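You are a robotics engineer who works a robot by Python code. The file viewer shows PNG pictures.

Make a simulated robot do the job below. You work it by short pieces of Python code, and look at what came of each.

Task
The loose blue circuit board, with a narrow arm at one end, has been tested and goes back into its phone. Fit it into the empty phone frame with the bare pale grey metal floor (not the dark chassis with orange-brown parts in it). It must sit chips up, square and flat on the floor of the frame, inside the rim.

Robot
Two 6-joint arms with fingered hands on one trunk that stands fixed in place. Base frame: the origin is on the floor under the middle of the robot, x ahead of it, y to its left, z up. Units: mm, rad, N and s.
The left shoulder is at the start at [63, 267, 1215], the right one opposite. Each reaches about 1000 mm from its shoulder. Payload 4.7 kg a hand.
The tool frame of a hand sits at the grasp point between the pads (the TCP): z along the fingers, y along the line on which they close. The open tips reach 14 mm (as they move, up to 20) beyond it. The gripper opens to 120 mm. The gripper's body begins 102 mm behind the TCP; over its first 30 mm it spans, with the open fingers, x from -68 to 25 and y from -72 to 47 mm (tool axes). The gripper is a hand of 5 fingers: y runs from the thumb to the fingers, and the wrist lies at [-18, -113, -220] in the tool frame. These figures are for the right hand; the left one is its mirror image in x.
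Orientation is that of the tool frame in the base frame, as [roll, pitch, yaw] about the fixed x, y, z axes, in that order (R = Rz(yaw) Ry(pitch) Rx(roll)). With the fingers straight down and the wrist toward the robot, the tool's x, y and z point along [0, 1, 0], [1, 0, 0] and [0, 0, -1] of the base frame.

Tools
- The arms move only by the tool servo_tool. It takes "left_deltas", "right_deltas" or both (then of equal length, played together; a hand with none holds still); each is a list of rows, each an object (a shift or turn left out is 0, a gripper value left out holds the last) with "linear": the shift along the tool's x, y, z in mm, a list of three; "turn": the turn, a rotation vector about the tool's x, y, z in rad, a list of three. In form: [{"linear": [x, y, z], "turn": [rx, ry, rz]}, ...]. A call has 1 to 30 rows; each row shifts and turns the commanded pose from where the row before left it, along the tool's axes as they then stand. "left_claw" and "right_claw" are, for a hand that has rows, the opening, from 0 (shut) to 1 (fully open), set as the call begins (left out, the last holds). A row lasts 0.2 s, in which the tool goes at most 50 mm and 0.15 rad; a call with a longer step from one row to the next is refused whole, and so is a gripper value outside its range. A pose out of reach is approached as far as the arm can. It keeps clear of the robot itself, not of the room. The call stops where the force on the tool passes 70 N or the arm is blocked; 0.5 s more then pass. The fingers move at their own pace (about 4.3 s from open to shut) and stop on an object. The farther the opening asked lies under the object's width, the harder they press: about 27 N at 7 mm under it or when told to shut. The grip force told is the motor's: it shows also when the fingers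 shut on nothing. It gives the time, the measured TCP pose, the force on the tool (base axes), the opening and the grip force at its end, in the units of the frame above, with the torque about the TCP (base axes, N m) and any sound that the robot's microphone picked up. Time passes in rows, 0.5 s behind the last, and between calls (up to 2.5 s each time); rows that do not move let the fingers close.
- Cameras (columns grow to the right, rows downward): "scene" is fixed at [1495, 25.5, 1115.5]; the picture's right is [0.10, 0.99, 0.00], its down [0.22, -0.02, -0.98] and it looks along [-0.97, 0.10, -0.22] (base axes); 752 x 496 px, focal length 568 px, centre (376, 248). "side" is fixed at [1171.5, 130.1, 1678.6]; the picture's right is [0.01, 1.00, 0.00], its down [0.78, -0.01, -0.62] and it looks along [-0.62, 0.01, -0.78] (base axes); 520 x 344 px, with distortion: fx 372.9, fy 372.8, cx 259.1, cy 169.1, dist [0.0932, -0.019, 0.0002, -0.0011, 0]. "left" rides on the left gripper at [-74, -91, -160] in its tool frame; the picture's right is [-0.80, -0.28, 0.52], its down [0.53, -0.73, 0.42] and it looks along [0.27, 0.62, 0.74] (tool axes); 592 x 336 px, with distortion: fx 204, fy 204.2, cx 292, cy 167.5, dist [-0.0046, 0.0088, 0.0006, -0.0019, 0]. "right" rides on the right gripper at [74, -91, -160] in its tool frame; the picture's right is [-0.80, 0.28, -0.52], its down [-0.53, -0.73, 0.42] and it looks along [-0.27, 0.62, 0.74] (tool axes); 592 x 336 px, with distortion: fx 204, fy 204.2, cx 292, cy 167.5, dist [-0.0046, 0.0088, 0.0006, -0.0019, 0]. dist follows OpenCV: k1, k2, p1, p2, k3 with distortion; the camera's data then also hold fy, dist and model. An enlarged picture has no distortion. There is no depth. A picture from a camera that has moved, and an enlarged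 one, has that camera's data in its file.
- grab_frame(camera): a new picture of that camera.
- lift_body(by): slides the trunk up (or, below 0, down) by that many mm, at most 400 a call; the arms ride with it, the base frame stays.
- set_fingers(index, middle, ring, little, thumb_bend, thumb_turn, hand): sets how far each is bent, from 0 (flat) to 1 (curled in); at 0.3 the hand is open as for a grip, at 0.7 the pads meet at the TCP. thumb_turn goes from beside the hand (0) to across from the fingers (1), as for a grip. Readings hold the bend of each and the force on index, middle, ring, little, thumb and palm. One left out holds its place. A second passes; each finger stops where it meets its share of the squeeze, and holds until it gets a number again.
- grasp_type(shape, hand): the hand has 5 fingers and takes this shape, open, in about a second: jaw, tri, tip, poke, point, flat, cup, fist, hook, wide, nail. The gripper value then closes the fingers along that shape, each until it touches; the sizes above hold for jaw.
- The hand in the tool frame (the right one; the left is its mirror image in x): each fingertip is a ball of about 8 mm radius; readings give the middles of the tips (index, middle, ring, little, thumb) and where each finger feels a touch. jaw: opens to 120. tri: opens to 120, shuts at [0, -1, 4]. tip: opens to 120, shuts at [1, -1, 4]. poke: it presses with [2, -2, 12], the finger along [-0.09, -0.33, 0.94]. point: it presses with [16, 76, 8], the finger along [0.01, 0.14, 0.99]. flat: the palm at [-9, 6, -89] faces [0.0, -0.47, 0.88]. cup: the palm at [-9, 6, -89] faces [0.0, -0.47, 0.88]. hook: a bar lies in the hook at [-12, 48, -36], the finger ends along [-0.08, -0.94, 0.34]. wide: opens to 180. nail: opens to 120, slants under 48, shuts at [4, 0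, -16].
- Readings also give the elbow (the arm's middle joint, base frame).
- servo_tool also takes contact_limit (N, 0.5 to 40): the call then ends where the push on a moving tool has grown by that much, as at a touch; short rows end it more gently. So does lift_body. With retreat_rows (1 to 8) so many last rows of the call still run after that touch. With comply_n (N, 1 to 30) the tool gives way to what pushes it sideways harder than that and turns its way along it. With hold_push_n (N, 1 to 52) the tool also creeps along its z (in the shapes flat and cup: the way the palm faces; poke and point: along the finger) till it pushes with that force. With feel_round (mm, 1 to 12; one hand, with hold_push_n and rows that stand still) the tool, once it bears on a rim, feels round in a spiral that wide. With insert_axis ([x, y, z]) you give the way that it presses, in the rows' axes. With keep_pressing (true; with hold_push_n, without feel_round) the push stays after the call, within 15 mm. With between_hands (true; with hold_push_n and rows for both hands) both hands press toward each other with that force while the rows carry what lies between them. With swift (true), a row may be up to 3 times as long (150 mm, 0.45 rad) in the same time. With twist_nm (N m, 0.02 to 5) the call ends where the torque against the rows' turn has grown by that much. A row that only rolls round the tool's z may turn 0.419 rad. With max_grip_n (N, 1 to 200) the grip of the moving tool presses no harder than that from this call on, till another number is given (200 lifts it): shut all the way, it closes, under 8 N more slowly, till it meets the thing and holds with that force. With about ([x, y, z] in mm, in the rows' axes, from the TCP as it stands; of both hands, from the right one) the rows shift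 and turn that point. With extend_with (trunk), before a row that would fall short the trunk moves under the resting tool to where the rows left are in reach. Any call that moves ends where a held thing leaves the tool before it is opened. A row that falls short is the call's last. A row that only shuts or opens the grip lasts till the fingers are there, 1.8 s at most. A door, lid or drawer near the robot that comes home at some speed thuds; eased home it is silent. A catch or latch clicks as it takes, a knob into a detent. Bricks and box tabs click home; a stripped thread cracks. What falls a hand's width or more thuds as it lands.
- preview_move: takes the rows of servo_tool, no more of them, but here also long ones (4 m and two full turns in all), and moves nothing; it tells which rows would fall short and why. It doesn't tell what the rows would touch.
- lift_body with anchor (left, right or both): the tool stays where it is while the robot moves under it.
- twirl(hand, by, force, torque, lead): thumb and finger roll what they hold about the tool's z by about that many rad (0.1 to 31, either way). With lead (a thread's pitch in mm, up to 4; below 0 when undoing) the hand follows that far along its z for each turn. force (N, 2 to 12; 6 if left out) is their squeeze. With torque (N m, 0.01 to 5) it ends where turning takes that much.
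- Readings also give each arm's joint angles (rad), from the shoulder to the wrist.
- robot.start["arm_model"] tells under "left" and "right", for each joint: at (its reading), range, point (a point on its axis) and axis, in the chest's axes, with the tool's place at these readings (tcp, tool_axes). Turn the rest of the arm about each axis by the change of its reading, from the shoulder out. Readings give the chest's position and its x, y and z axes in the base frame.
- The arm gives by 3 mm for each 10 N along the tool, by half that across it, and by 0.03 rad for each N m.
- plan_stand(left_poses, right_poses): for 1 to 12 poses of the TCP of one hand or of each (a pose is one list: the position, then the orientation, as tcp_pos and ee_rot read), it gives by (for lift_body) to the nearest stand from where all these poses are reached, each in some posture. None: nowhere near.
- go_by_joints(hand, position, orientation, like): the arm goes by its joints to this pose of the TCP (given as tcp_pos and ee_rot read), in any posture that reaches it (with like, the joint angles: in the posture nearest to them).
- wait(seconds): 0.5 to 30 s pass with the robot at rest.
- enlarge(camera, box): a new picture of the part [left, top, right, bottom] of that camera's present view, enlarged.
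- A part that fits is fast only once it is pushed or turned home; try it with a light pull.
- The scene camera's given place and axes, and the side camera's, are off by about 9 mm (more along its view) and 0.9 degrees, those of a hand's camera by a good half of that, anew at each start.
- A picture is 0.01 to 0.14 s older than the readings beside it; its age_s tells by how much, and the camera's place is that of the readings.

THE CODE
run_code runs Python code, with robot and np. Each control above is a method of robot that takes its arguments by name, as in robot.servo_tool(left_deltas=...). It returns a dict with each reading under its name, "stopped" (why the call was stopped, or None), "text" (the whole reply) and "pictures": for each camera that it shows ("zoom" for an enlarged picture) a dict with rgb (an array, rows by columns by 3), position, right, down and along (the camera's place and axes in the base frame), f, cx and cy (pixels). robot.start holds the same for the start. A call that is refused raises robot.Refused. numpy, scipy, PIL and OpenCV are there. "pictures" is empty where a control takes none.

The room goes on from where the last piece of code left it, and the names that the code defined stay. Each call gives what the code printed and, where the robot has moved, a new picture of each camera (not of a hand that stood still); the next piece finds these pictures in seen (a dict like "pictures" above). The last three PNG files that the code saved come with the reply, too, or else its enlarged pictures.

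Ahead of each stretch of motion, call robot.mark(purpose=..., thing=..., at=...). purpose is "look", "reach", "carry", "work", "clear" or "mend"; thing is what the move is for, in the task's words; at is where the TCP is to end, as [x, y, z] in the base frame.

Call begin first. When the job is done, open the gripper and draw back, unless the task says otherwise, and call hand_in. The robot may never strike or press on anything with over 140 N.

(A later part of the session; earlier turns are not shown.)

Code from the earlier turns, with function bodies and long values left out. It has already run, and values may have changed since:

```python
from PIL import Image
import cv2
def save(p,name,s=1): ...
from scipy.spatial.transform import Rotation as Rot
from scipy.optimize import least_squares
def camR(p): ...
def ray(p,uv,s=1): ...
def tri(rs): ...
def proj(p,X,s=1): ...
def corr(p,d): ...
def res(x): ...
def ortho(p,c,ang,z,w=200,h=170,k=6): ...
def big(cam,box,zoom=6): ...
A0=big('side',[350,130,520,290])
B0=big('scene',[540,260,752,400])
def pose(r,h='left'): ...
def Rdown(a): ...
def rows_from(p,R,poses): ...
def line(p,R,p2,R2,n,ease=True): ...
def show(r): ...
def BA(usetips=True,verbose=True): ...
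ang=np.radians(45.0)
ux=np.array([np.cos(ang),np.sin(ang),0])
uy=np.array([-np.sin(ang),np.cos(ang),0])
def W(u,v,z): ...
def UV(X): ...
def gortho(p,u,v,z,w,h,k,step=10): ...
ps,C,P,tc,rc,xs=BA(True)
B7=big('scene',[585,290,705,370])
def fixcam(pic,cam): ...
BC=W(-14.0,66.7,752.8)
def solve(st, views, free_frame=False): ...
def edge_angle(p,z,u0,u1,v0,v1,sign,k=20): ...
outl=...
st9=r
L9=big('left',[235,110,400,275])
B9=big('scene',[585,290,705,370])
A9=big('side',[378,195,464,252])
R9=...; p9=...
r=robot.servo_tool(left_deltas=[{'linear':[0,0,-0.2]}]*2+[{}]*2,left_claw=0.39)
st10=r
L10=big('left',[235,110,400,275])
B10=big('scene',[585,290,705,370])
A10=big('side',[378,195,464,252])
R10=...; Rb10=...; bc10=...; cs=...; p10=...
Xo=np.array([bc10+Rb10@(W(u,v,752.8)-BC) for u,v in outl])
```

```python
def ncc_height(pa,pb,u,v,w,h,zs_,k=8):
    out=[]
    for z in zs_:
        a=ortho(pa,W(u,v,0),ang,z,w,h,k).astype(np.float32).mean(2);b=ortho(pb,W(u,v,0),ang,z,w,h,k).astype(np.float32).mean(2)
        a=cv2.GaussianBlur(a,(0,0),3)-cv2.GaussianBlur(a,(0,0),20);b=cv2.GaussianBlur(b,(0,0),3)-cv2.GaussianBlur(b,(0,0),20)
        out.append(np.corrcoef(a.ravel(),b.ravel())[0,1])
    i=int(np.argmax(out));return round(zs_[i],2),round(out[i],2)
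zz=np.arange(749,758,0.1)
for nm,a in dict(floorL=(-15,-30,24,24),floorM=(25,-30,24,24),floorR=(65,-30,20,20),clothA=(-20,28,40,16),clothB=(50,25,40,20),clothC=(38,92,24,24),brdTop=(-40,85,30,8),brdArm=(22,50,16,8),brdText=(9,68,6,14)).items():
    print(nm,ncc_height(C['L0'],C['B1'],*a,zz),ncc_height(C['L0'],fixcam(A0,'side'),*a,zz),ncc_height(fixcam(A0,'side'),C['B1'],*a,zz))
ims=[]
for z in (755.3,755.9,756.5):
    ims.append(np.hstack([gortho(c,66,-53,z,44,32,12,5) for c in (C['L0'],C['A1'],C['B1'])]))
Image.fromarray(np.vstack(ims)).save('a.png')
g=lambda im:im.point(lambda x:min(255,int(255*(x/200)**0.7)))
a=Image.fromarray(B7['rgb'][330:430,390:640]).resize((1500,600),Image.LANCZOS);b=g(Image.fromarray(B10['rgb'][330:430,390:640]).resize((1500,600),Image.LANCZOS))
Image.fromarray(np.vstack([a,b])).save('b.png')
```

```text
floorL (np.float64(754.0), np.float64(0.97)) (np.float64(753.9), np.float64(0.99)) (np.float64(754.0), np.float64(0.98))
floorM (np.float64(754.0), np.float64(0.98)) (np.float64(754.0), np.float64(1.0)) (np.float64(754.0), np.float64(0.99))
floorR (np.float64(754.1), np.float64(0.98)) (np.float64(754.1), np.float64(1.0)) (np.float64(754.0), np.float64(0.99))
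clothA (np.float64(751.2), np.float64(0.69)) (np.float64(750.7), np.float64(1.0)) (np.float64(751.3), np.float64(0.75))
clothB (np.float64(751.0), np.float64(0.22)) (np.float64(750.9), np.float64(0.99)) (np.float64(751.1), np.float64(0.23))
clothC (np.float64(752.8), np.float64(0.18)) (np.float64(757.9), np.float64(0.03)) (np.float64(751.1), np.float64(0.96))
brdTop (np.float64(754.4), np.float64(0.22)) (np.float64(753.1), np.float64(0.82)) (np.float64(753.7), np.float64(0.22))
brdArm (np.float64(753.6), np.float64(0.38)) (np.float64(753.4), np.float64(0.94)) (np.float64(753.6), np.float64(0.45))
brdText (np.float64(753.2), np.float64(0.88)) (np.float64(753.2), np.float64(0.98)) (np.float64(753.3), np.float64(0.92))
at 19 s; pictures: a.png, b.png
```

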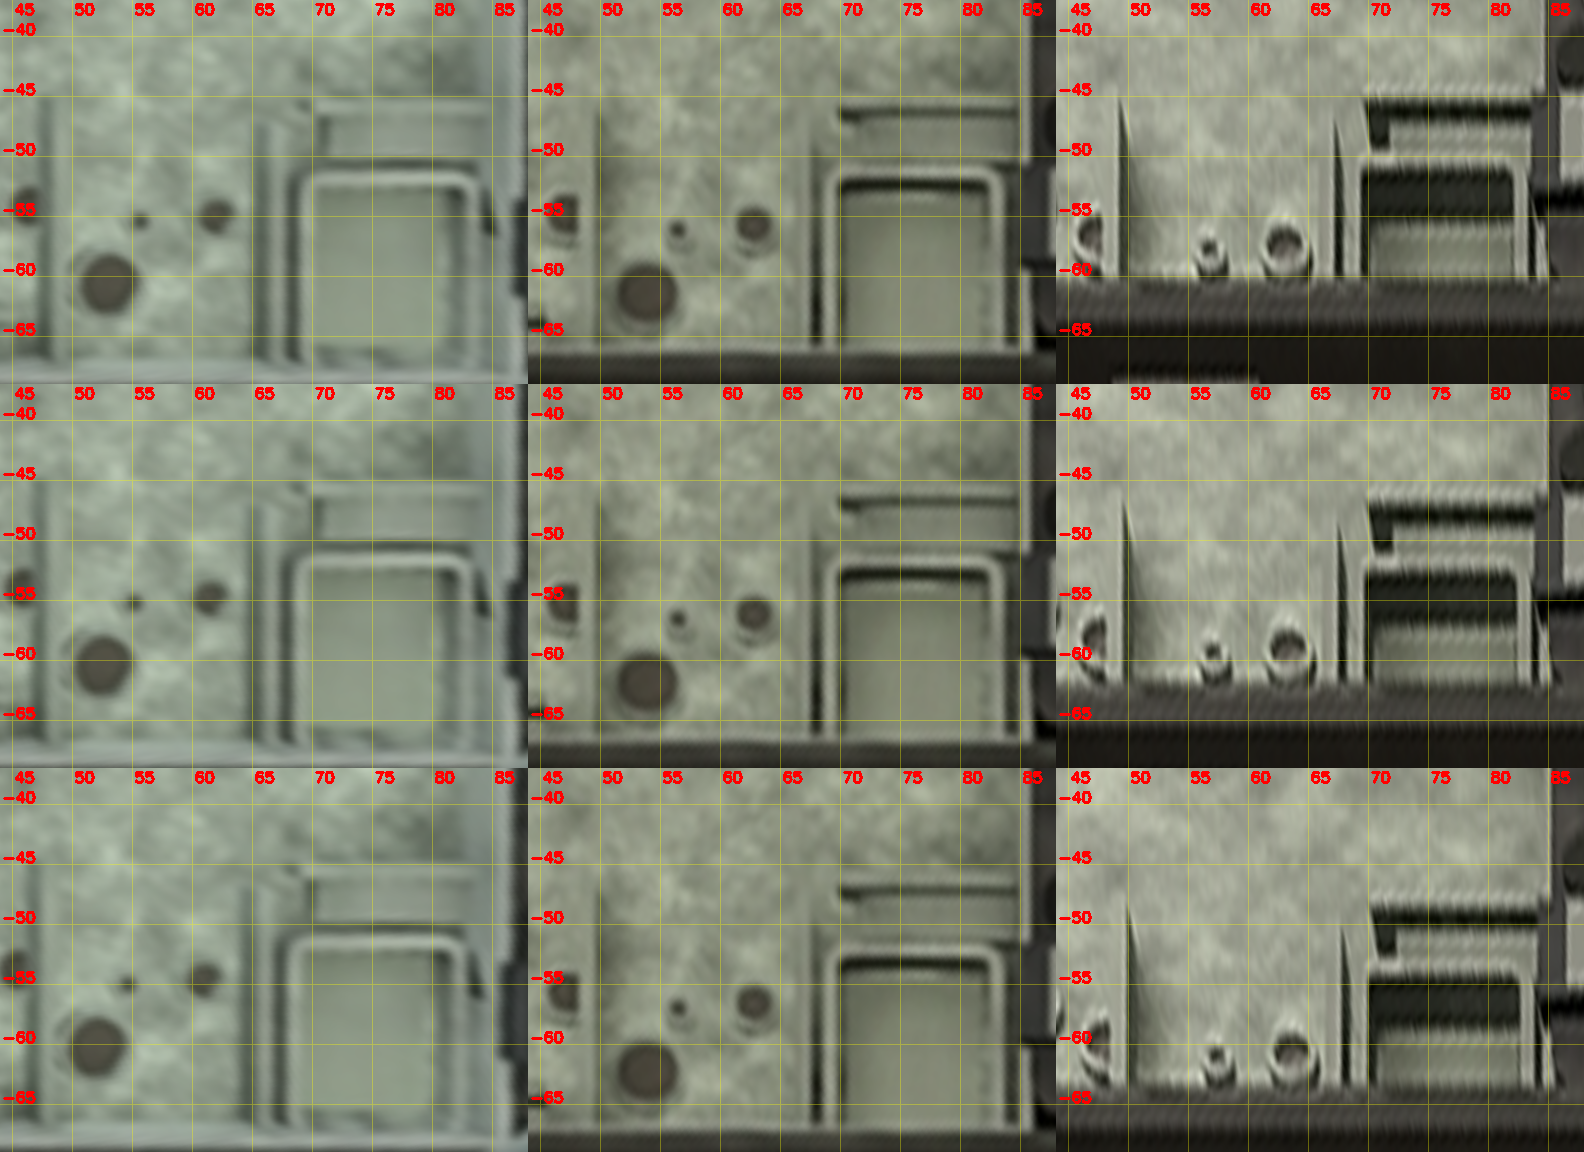

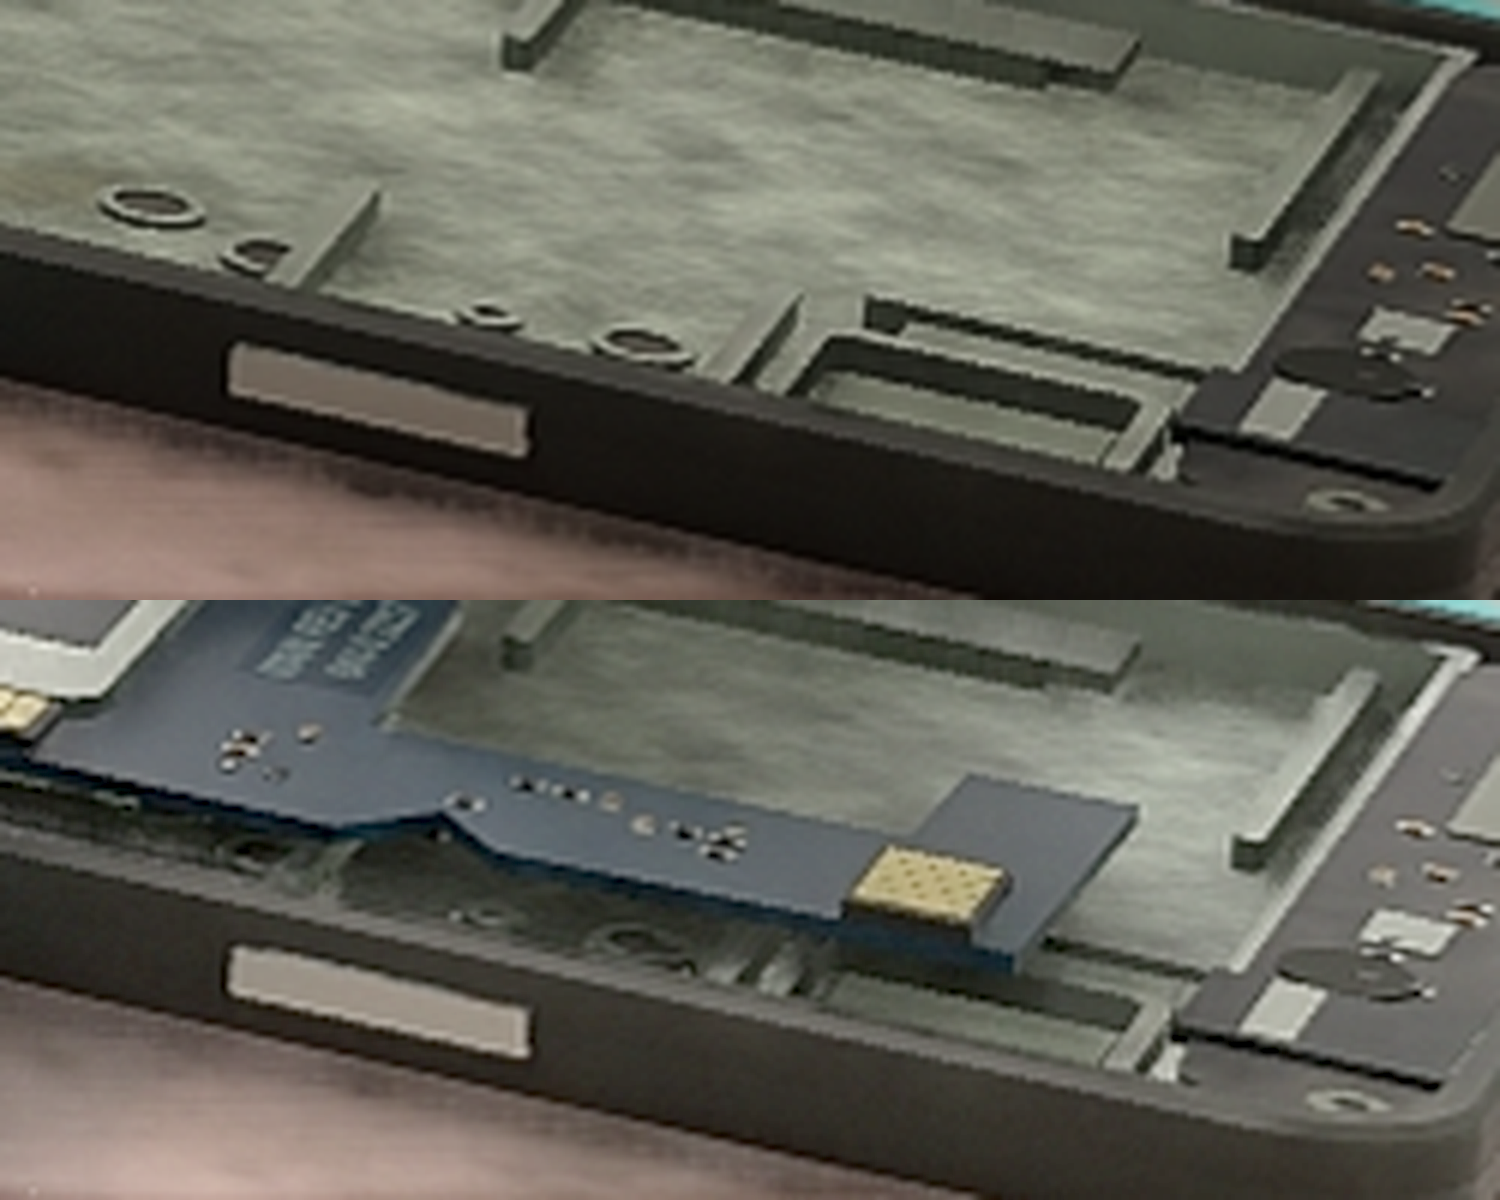

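```python
def patch(p,X,Rb,w,h,k=10):
    a,b=np.meshgrid((np.arange(int(w*k))-(w*k-1)/2)/k,-(np.arange(int(h*k))-(h*k-1)/2)/k)
    Y=X+a[...,None]*(Rb@ux)+b[...,None]*(Rb@uy)
    uv=proj(p,Y.reshape(-1,3)).reshape(a.shape+(2,)).astype(np.float32)
    im=cv2.remap(np.asarray(p['rgb']).astype(np.float32),uv[...,0],uv[...,1],cv2.INTER_CUBIC).mean(2)
    return cv2.GaussianBlur(im,(0,0),2)
def match(pa,pb,X,Rb,bc,w,h,k=10):
    t=patch(pa,X,np.eye(3),w,h,k);X2=bc+Rb@(X-BC);s=patch(pb,X2,Rb,w+4,h+4,k)
    m=cv2.matchTemplate(s,t,cv2.TM_CCOEFF_NORMED);j,i=np.unravel_index(m.argmax(),m.shape)
    return proj(pb,X2+Rb@(ux*(i-2*k)/k-uy*(j-2*k)/k))[0],m.max()
pts={'simL':(-62,64,754.6,12,13),'simR':(-47,64,754.6,10,13),'G2':(-67.8,46.5,754.8,7,9),'topL':(-63.5,84,753.2,5,10),'topM':(-40,84,753.2,12,7),'conn':(-36,48,754.2,9,9),'canR':(-1,71,754.3,11,10),'canR2':(-1,55,754.3,11,10),'G3':(-2.5,47.5,754.1,10,8),'text':(8.5,68,753.2,6,14),'arm1':(10,50,753.2,8,9),'arm2':(25,50.5,753.2,12,9),'G1':(37,48.5,754.1,8,9)}
def refine(pairs,Rb,bc,thr=0.85):
    ob=[]
    for nm,(u,v,z,w,h) in pts.items():
        for ci,(pa,pb) in enumerate(pairs):
            uv,q=match(pa,pb,W(u,v,z),Rb,bc,w,h)
            if q>thr: ob.append((nm,ci,W(u,v,z),pb,uv))
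    def f(x):
        R_=Rot.from_rotvec(x[3:]*1e-3).as_matrix()@Rb
        return np.concatenate([(proj(pb,bc+x[:3]+R_@(X-BC))[0]-uv)*np.linalg.norm(bc-pb['position'])/pb['f']/0.1 for nm,ci,X,pb,uv in ob])
    s=least_squares(f,np.zeros(6),loss='soft_l1')
    R_=Rot.from_rotvec(s.x[3:]*1e-3).as_matrix()@Rb;rv=np.degrees(Rot.from_matrix(R_).as_rotvec())
    print(len(ob),[(o[0],o[1]) for o in ob]);print('centre',UV(bc+s.x[:3]).round(2),'rot u,v,z',np.round([rv@ux,rv@uy,rv[2]],2),'rms mm',(s.fun.std()*0.1).round(3))
    return R_,bc+s.x[:3]
Rb,bc=refine([(C['L1'],cs[0]),(fixcam(B0,'scene'),cs[1]),(fixcam(A0,'side'),cs[2])],Rb10,bc10)
Rb_,bc_=refine([(fixcam(B0,'scene'),cs[1]),(fixcam(A0,'side'),cs[2])],Rb10,bc10)
for R_,b_ in ((Rb,bc),(Rb_,bc_)):
    Xo=UV(np.array([b_+R_@(W(u,v,752.8)-BC) for u,v in outl]));Xo[:,2]-=752.8+754.0-750.85;print(Xo.round(2).tolist())
```

```text
21 [('simL', 0), ('simL', 1), ('simL', 2), ('simR', 0), ('simR', 1), ('simR', 2), ('G2', 0), ('G2', 1), ('G2', 2), ('topL', 0), ('topL', 2), ('topM', 0), ('conn', 0), ('conn', 1), ('canR2', 0), ('canR2', 1), ('G3', 0), ('G3', 1), ('text', 1), ('G1', 1), ('G1', 2)]
centre [ 22.05 -33.39 756.97] rot u,v,z [-0.16 -0.82 -0.09] rms mm 0.233
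13 [('simL', 0), ('simL', 1), ('simR', 0), ('simR', 1), ('G2', 0), ('G2', 1), ('topL', 1), ('conn', 0), ('canR2', 0), ('G3', 0), ('text', 0), ('G1', 0), ('G1', 1)]
centre [ 22.05 -33.34 756.94] rot u,v,z [-0.16 -0.8  -0.05] rms mm 0.295
[[-34.28, -57.7, 0.28], [-34.23, -27.0, 0.19], [-29.7, -9.21, 0.2], [9.49, -9.47, 0.77], [10.78, -18.77, 0.81], [22.08, -18.79, 0.97], [29.79, -12.0, 1.07], [43.38, -13.92, 1.27], [48.57, -25.13, 1.37], [48.84, -43.63, 1.43], [71.03, -43.67, 1.75], [71.05, -33.87, 1.72], [78.35, -33.88, 1.83], [78.31, -56.38, 1.89], [50.01, -57.43, 1.49]]
[[-34.27, -57.68, 0.27], [-34.24, -26.98, 0.19], [-29.73, -9.19, 0.2], [9.47, -9.42, 0.75], [10.76, -18.72, 0.79], [22.06, -18.74, 0.95], [29.76, -11.94, 1.04], [43.36, -13.85, 1.23], [48.55, -25.06, 1.33], [48.83, -43.56, 1.39], [71.03, -43.58, 1.7], [71.04, -33.78, 1.67], [78.34, -33.79, 1.77], [78.32, -56.29, 1.83], [50.02, -57.36, 1.44]]
at 19 s; pictures: none, as the robot has not moved
```

```python
pend=np.array([590.,555.,890.])
robot.mark(purpose='clear',thing='blue circuit board',at=pend.tolist())
p,R=p10,R10
r=robot.servo_tool(left_deltas=rows_from(p,R,[(p+[0,0,d],R) for d in (4,13,26)]))
p,R=pose(r)
r=robot.servo_tool(left_deltas=rows_from(p,R,line(p,R,pend,R,11)),left_claw=1.0); show(r)
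st11=r
L11=big('left',[250,160,370,290]);B11=big('scene',[585,290,705,370]);A11=big('side',[378,195,464,252])
save(L11,'a.png',1.4);save(B11,'b.png',2)
Image.fromarray(gortho(fixcam(A11,'side'),26,-33,757.5,160,90,9)).save('c.png')
```

```text
stopped: None
t: 22.8
left_tcp_pos: [590.0, 555.2, 890.9]
left_ee_rot: [3.116, 0.004, 0.763]
left_wrist_force: [0.0, 0.5, 0.6]
left_moment: [0.02, -0.01, 0.03]
left_width: 111.0
left_grasp_force: 0.0
left_shape: nail
left_bend: [0.31, 0.93, 0.95, 0.96, 0.32, 0.97]
left_finger forces: [0.0, 0.0, 0.1, 0.0, 0.0, 0.0]
left_fingertips: [[0.4, 67.7, 2.7], [11.2, -4.2, -55.8], [28.8, -8.9, -66.0], [43.0, -10.0, -72.6], [-0.2, -68.9, 2.1]]
left_joint angles: [0.304, 1.086, 0.0, 1.515, 1.546, -1.34, -0.757]
left_elbow: [197.0, 639.5, 1038.0]
left joints allow a turn about the tool's z of: [0.873, -1.92]
trunk travel left (down, up): [-691.0, 249.0]
at 23 s; pictures: scene, left, side, a.png, b.png, c.png
```

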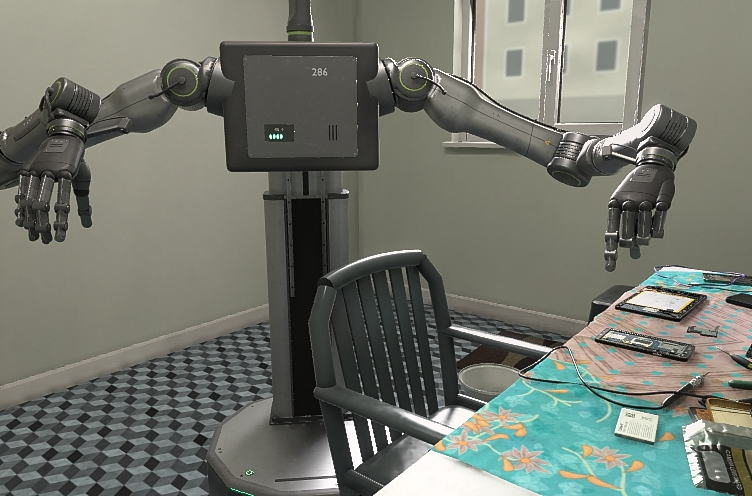

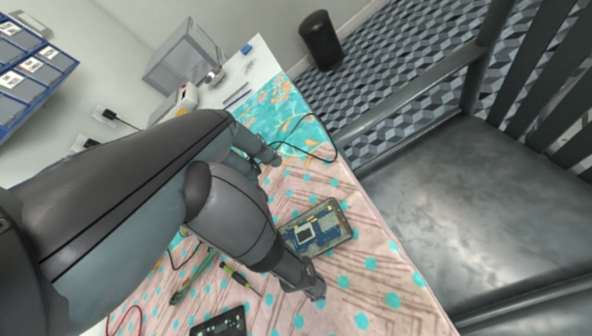

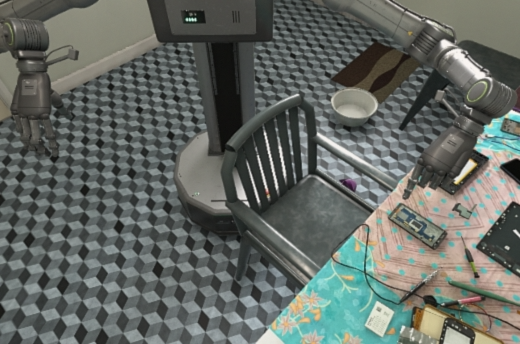

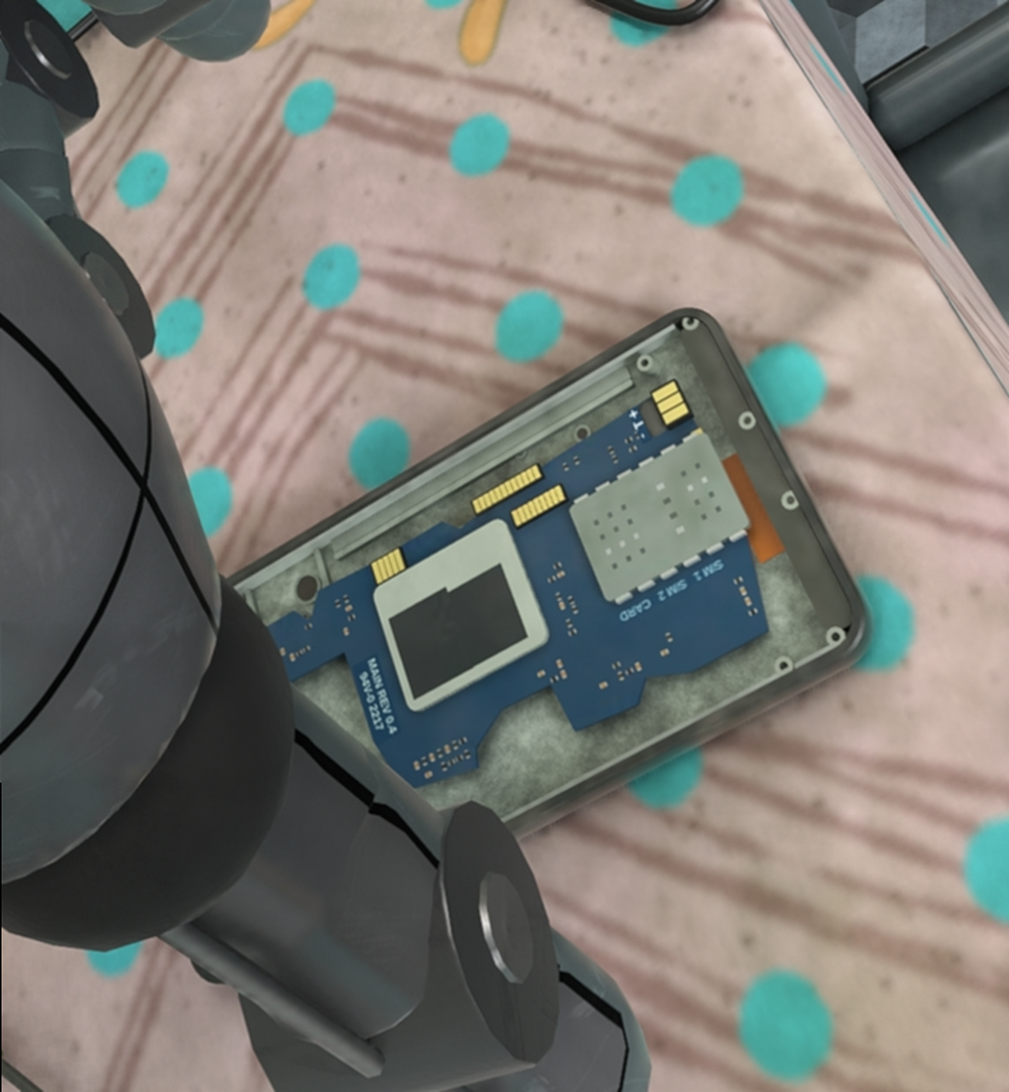

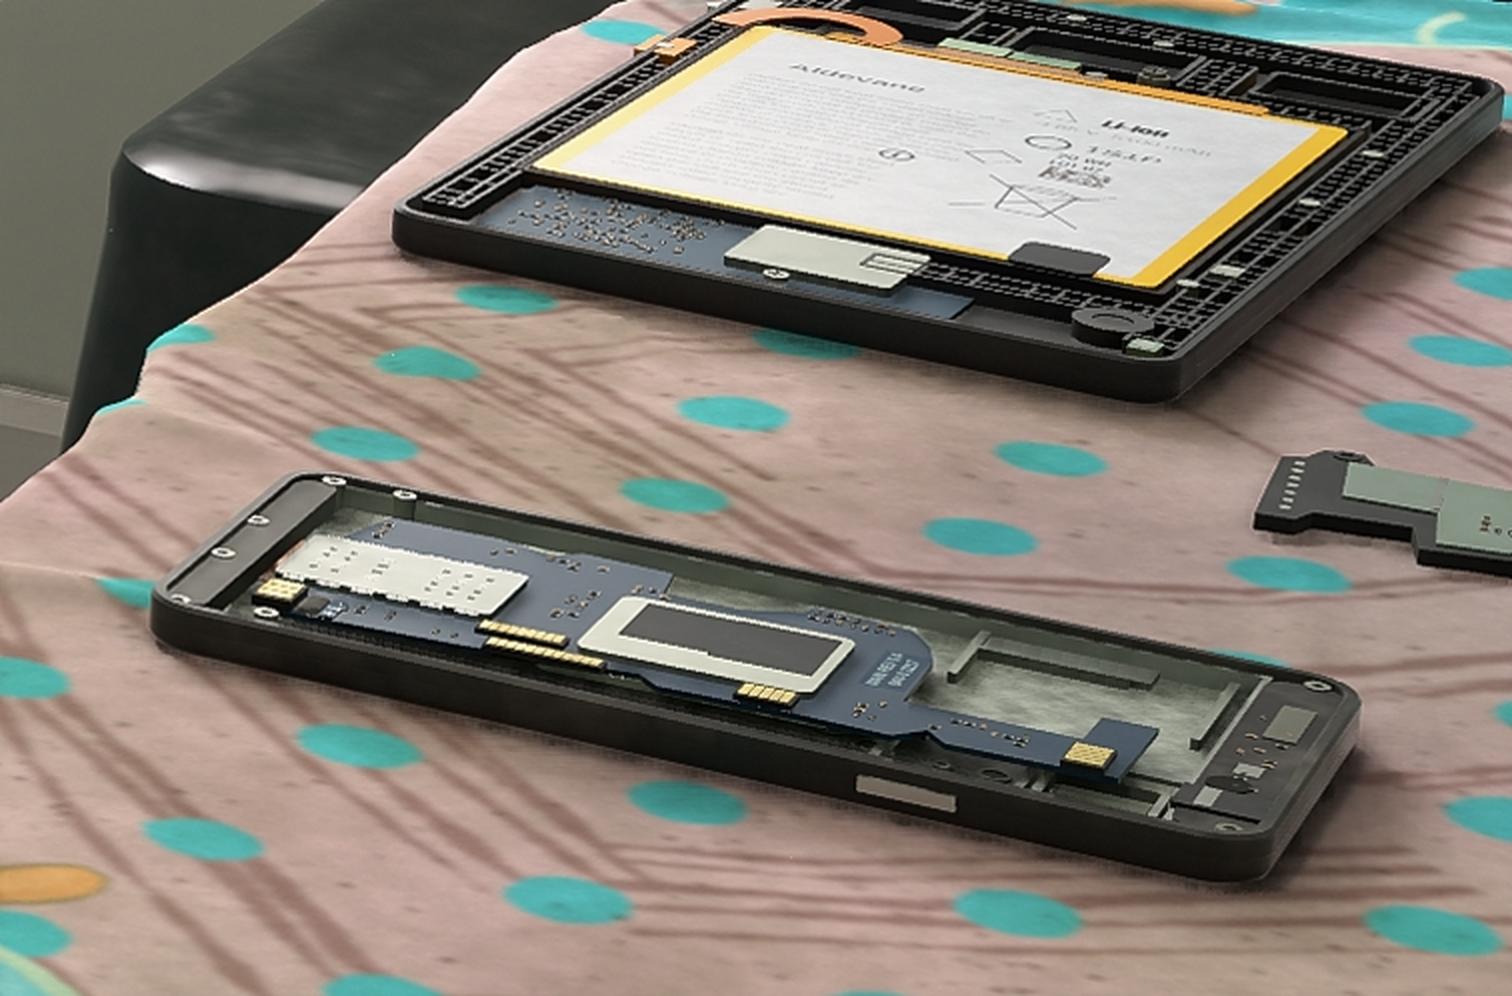

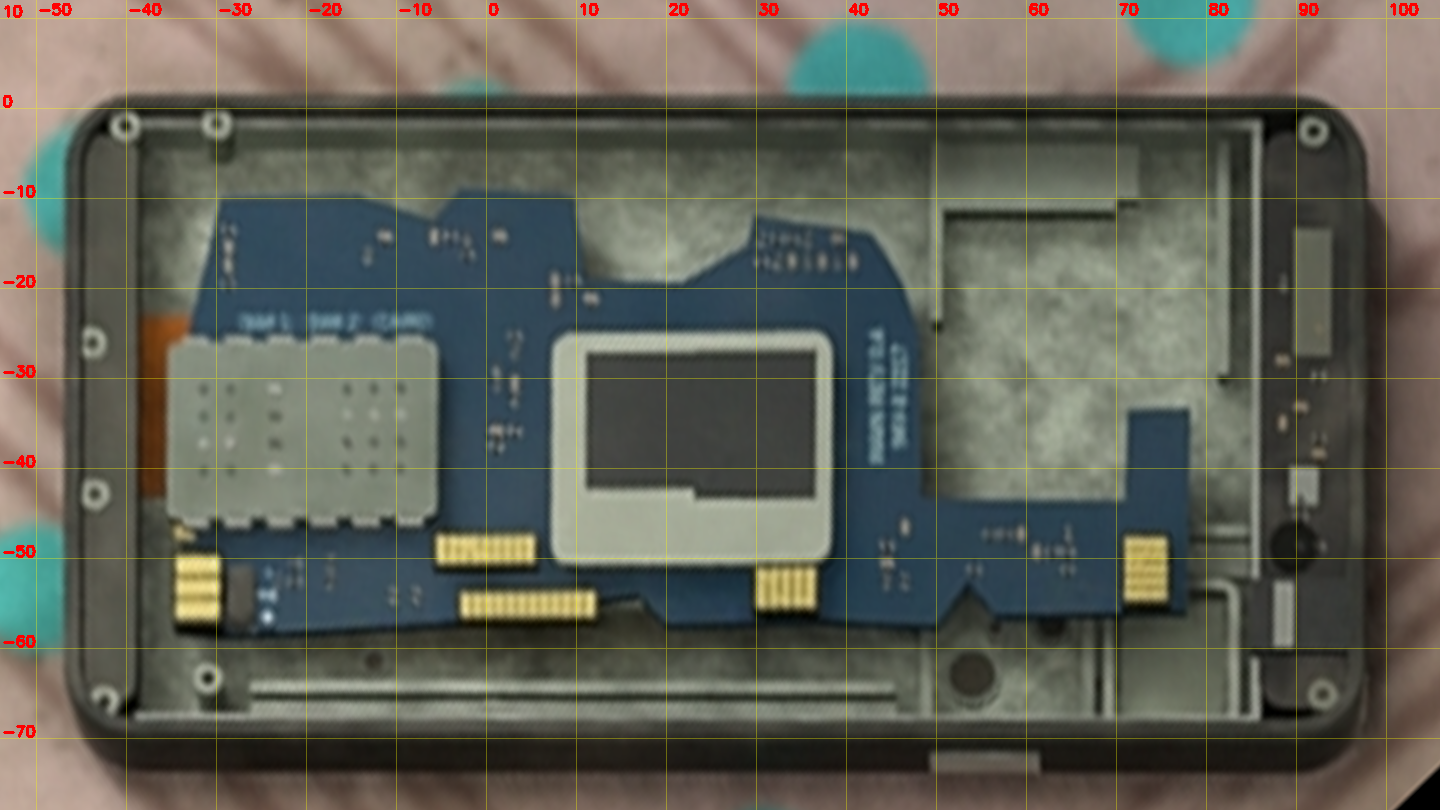

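Request:
hand_in()

```text
Handed in.
```

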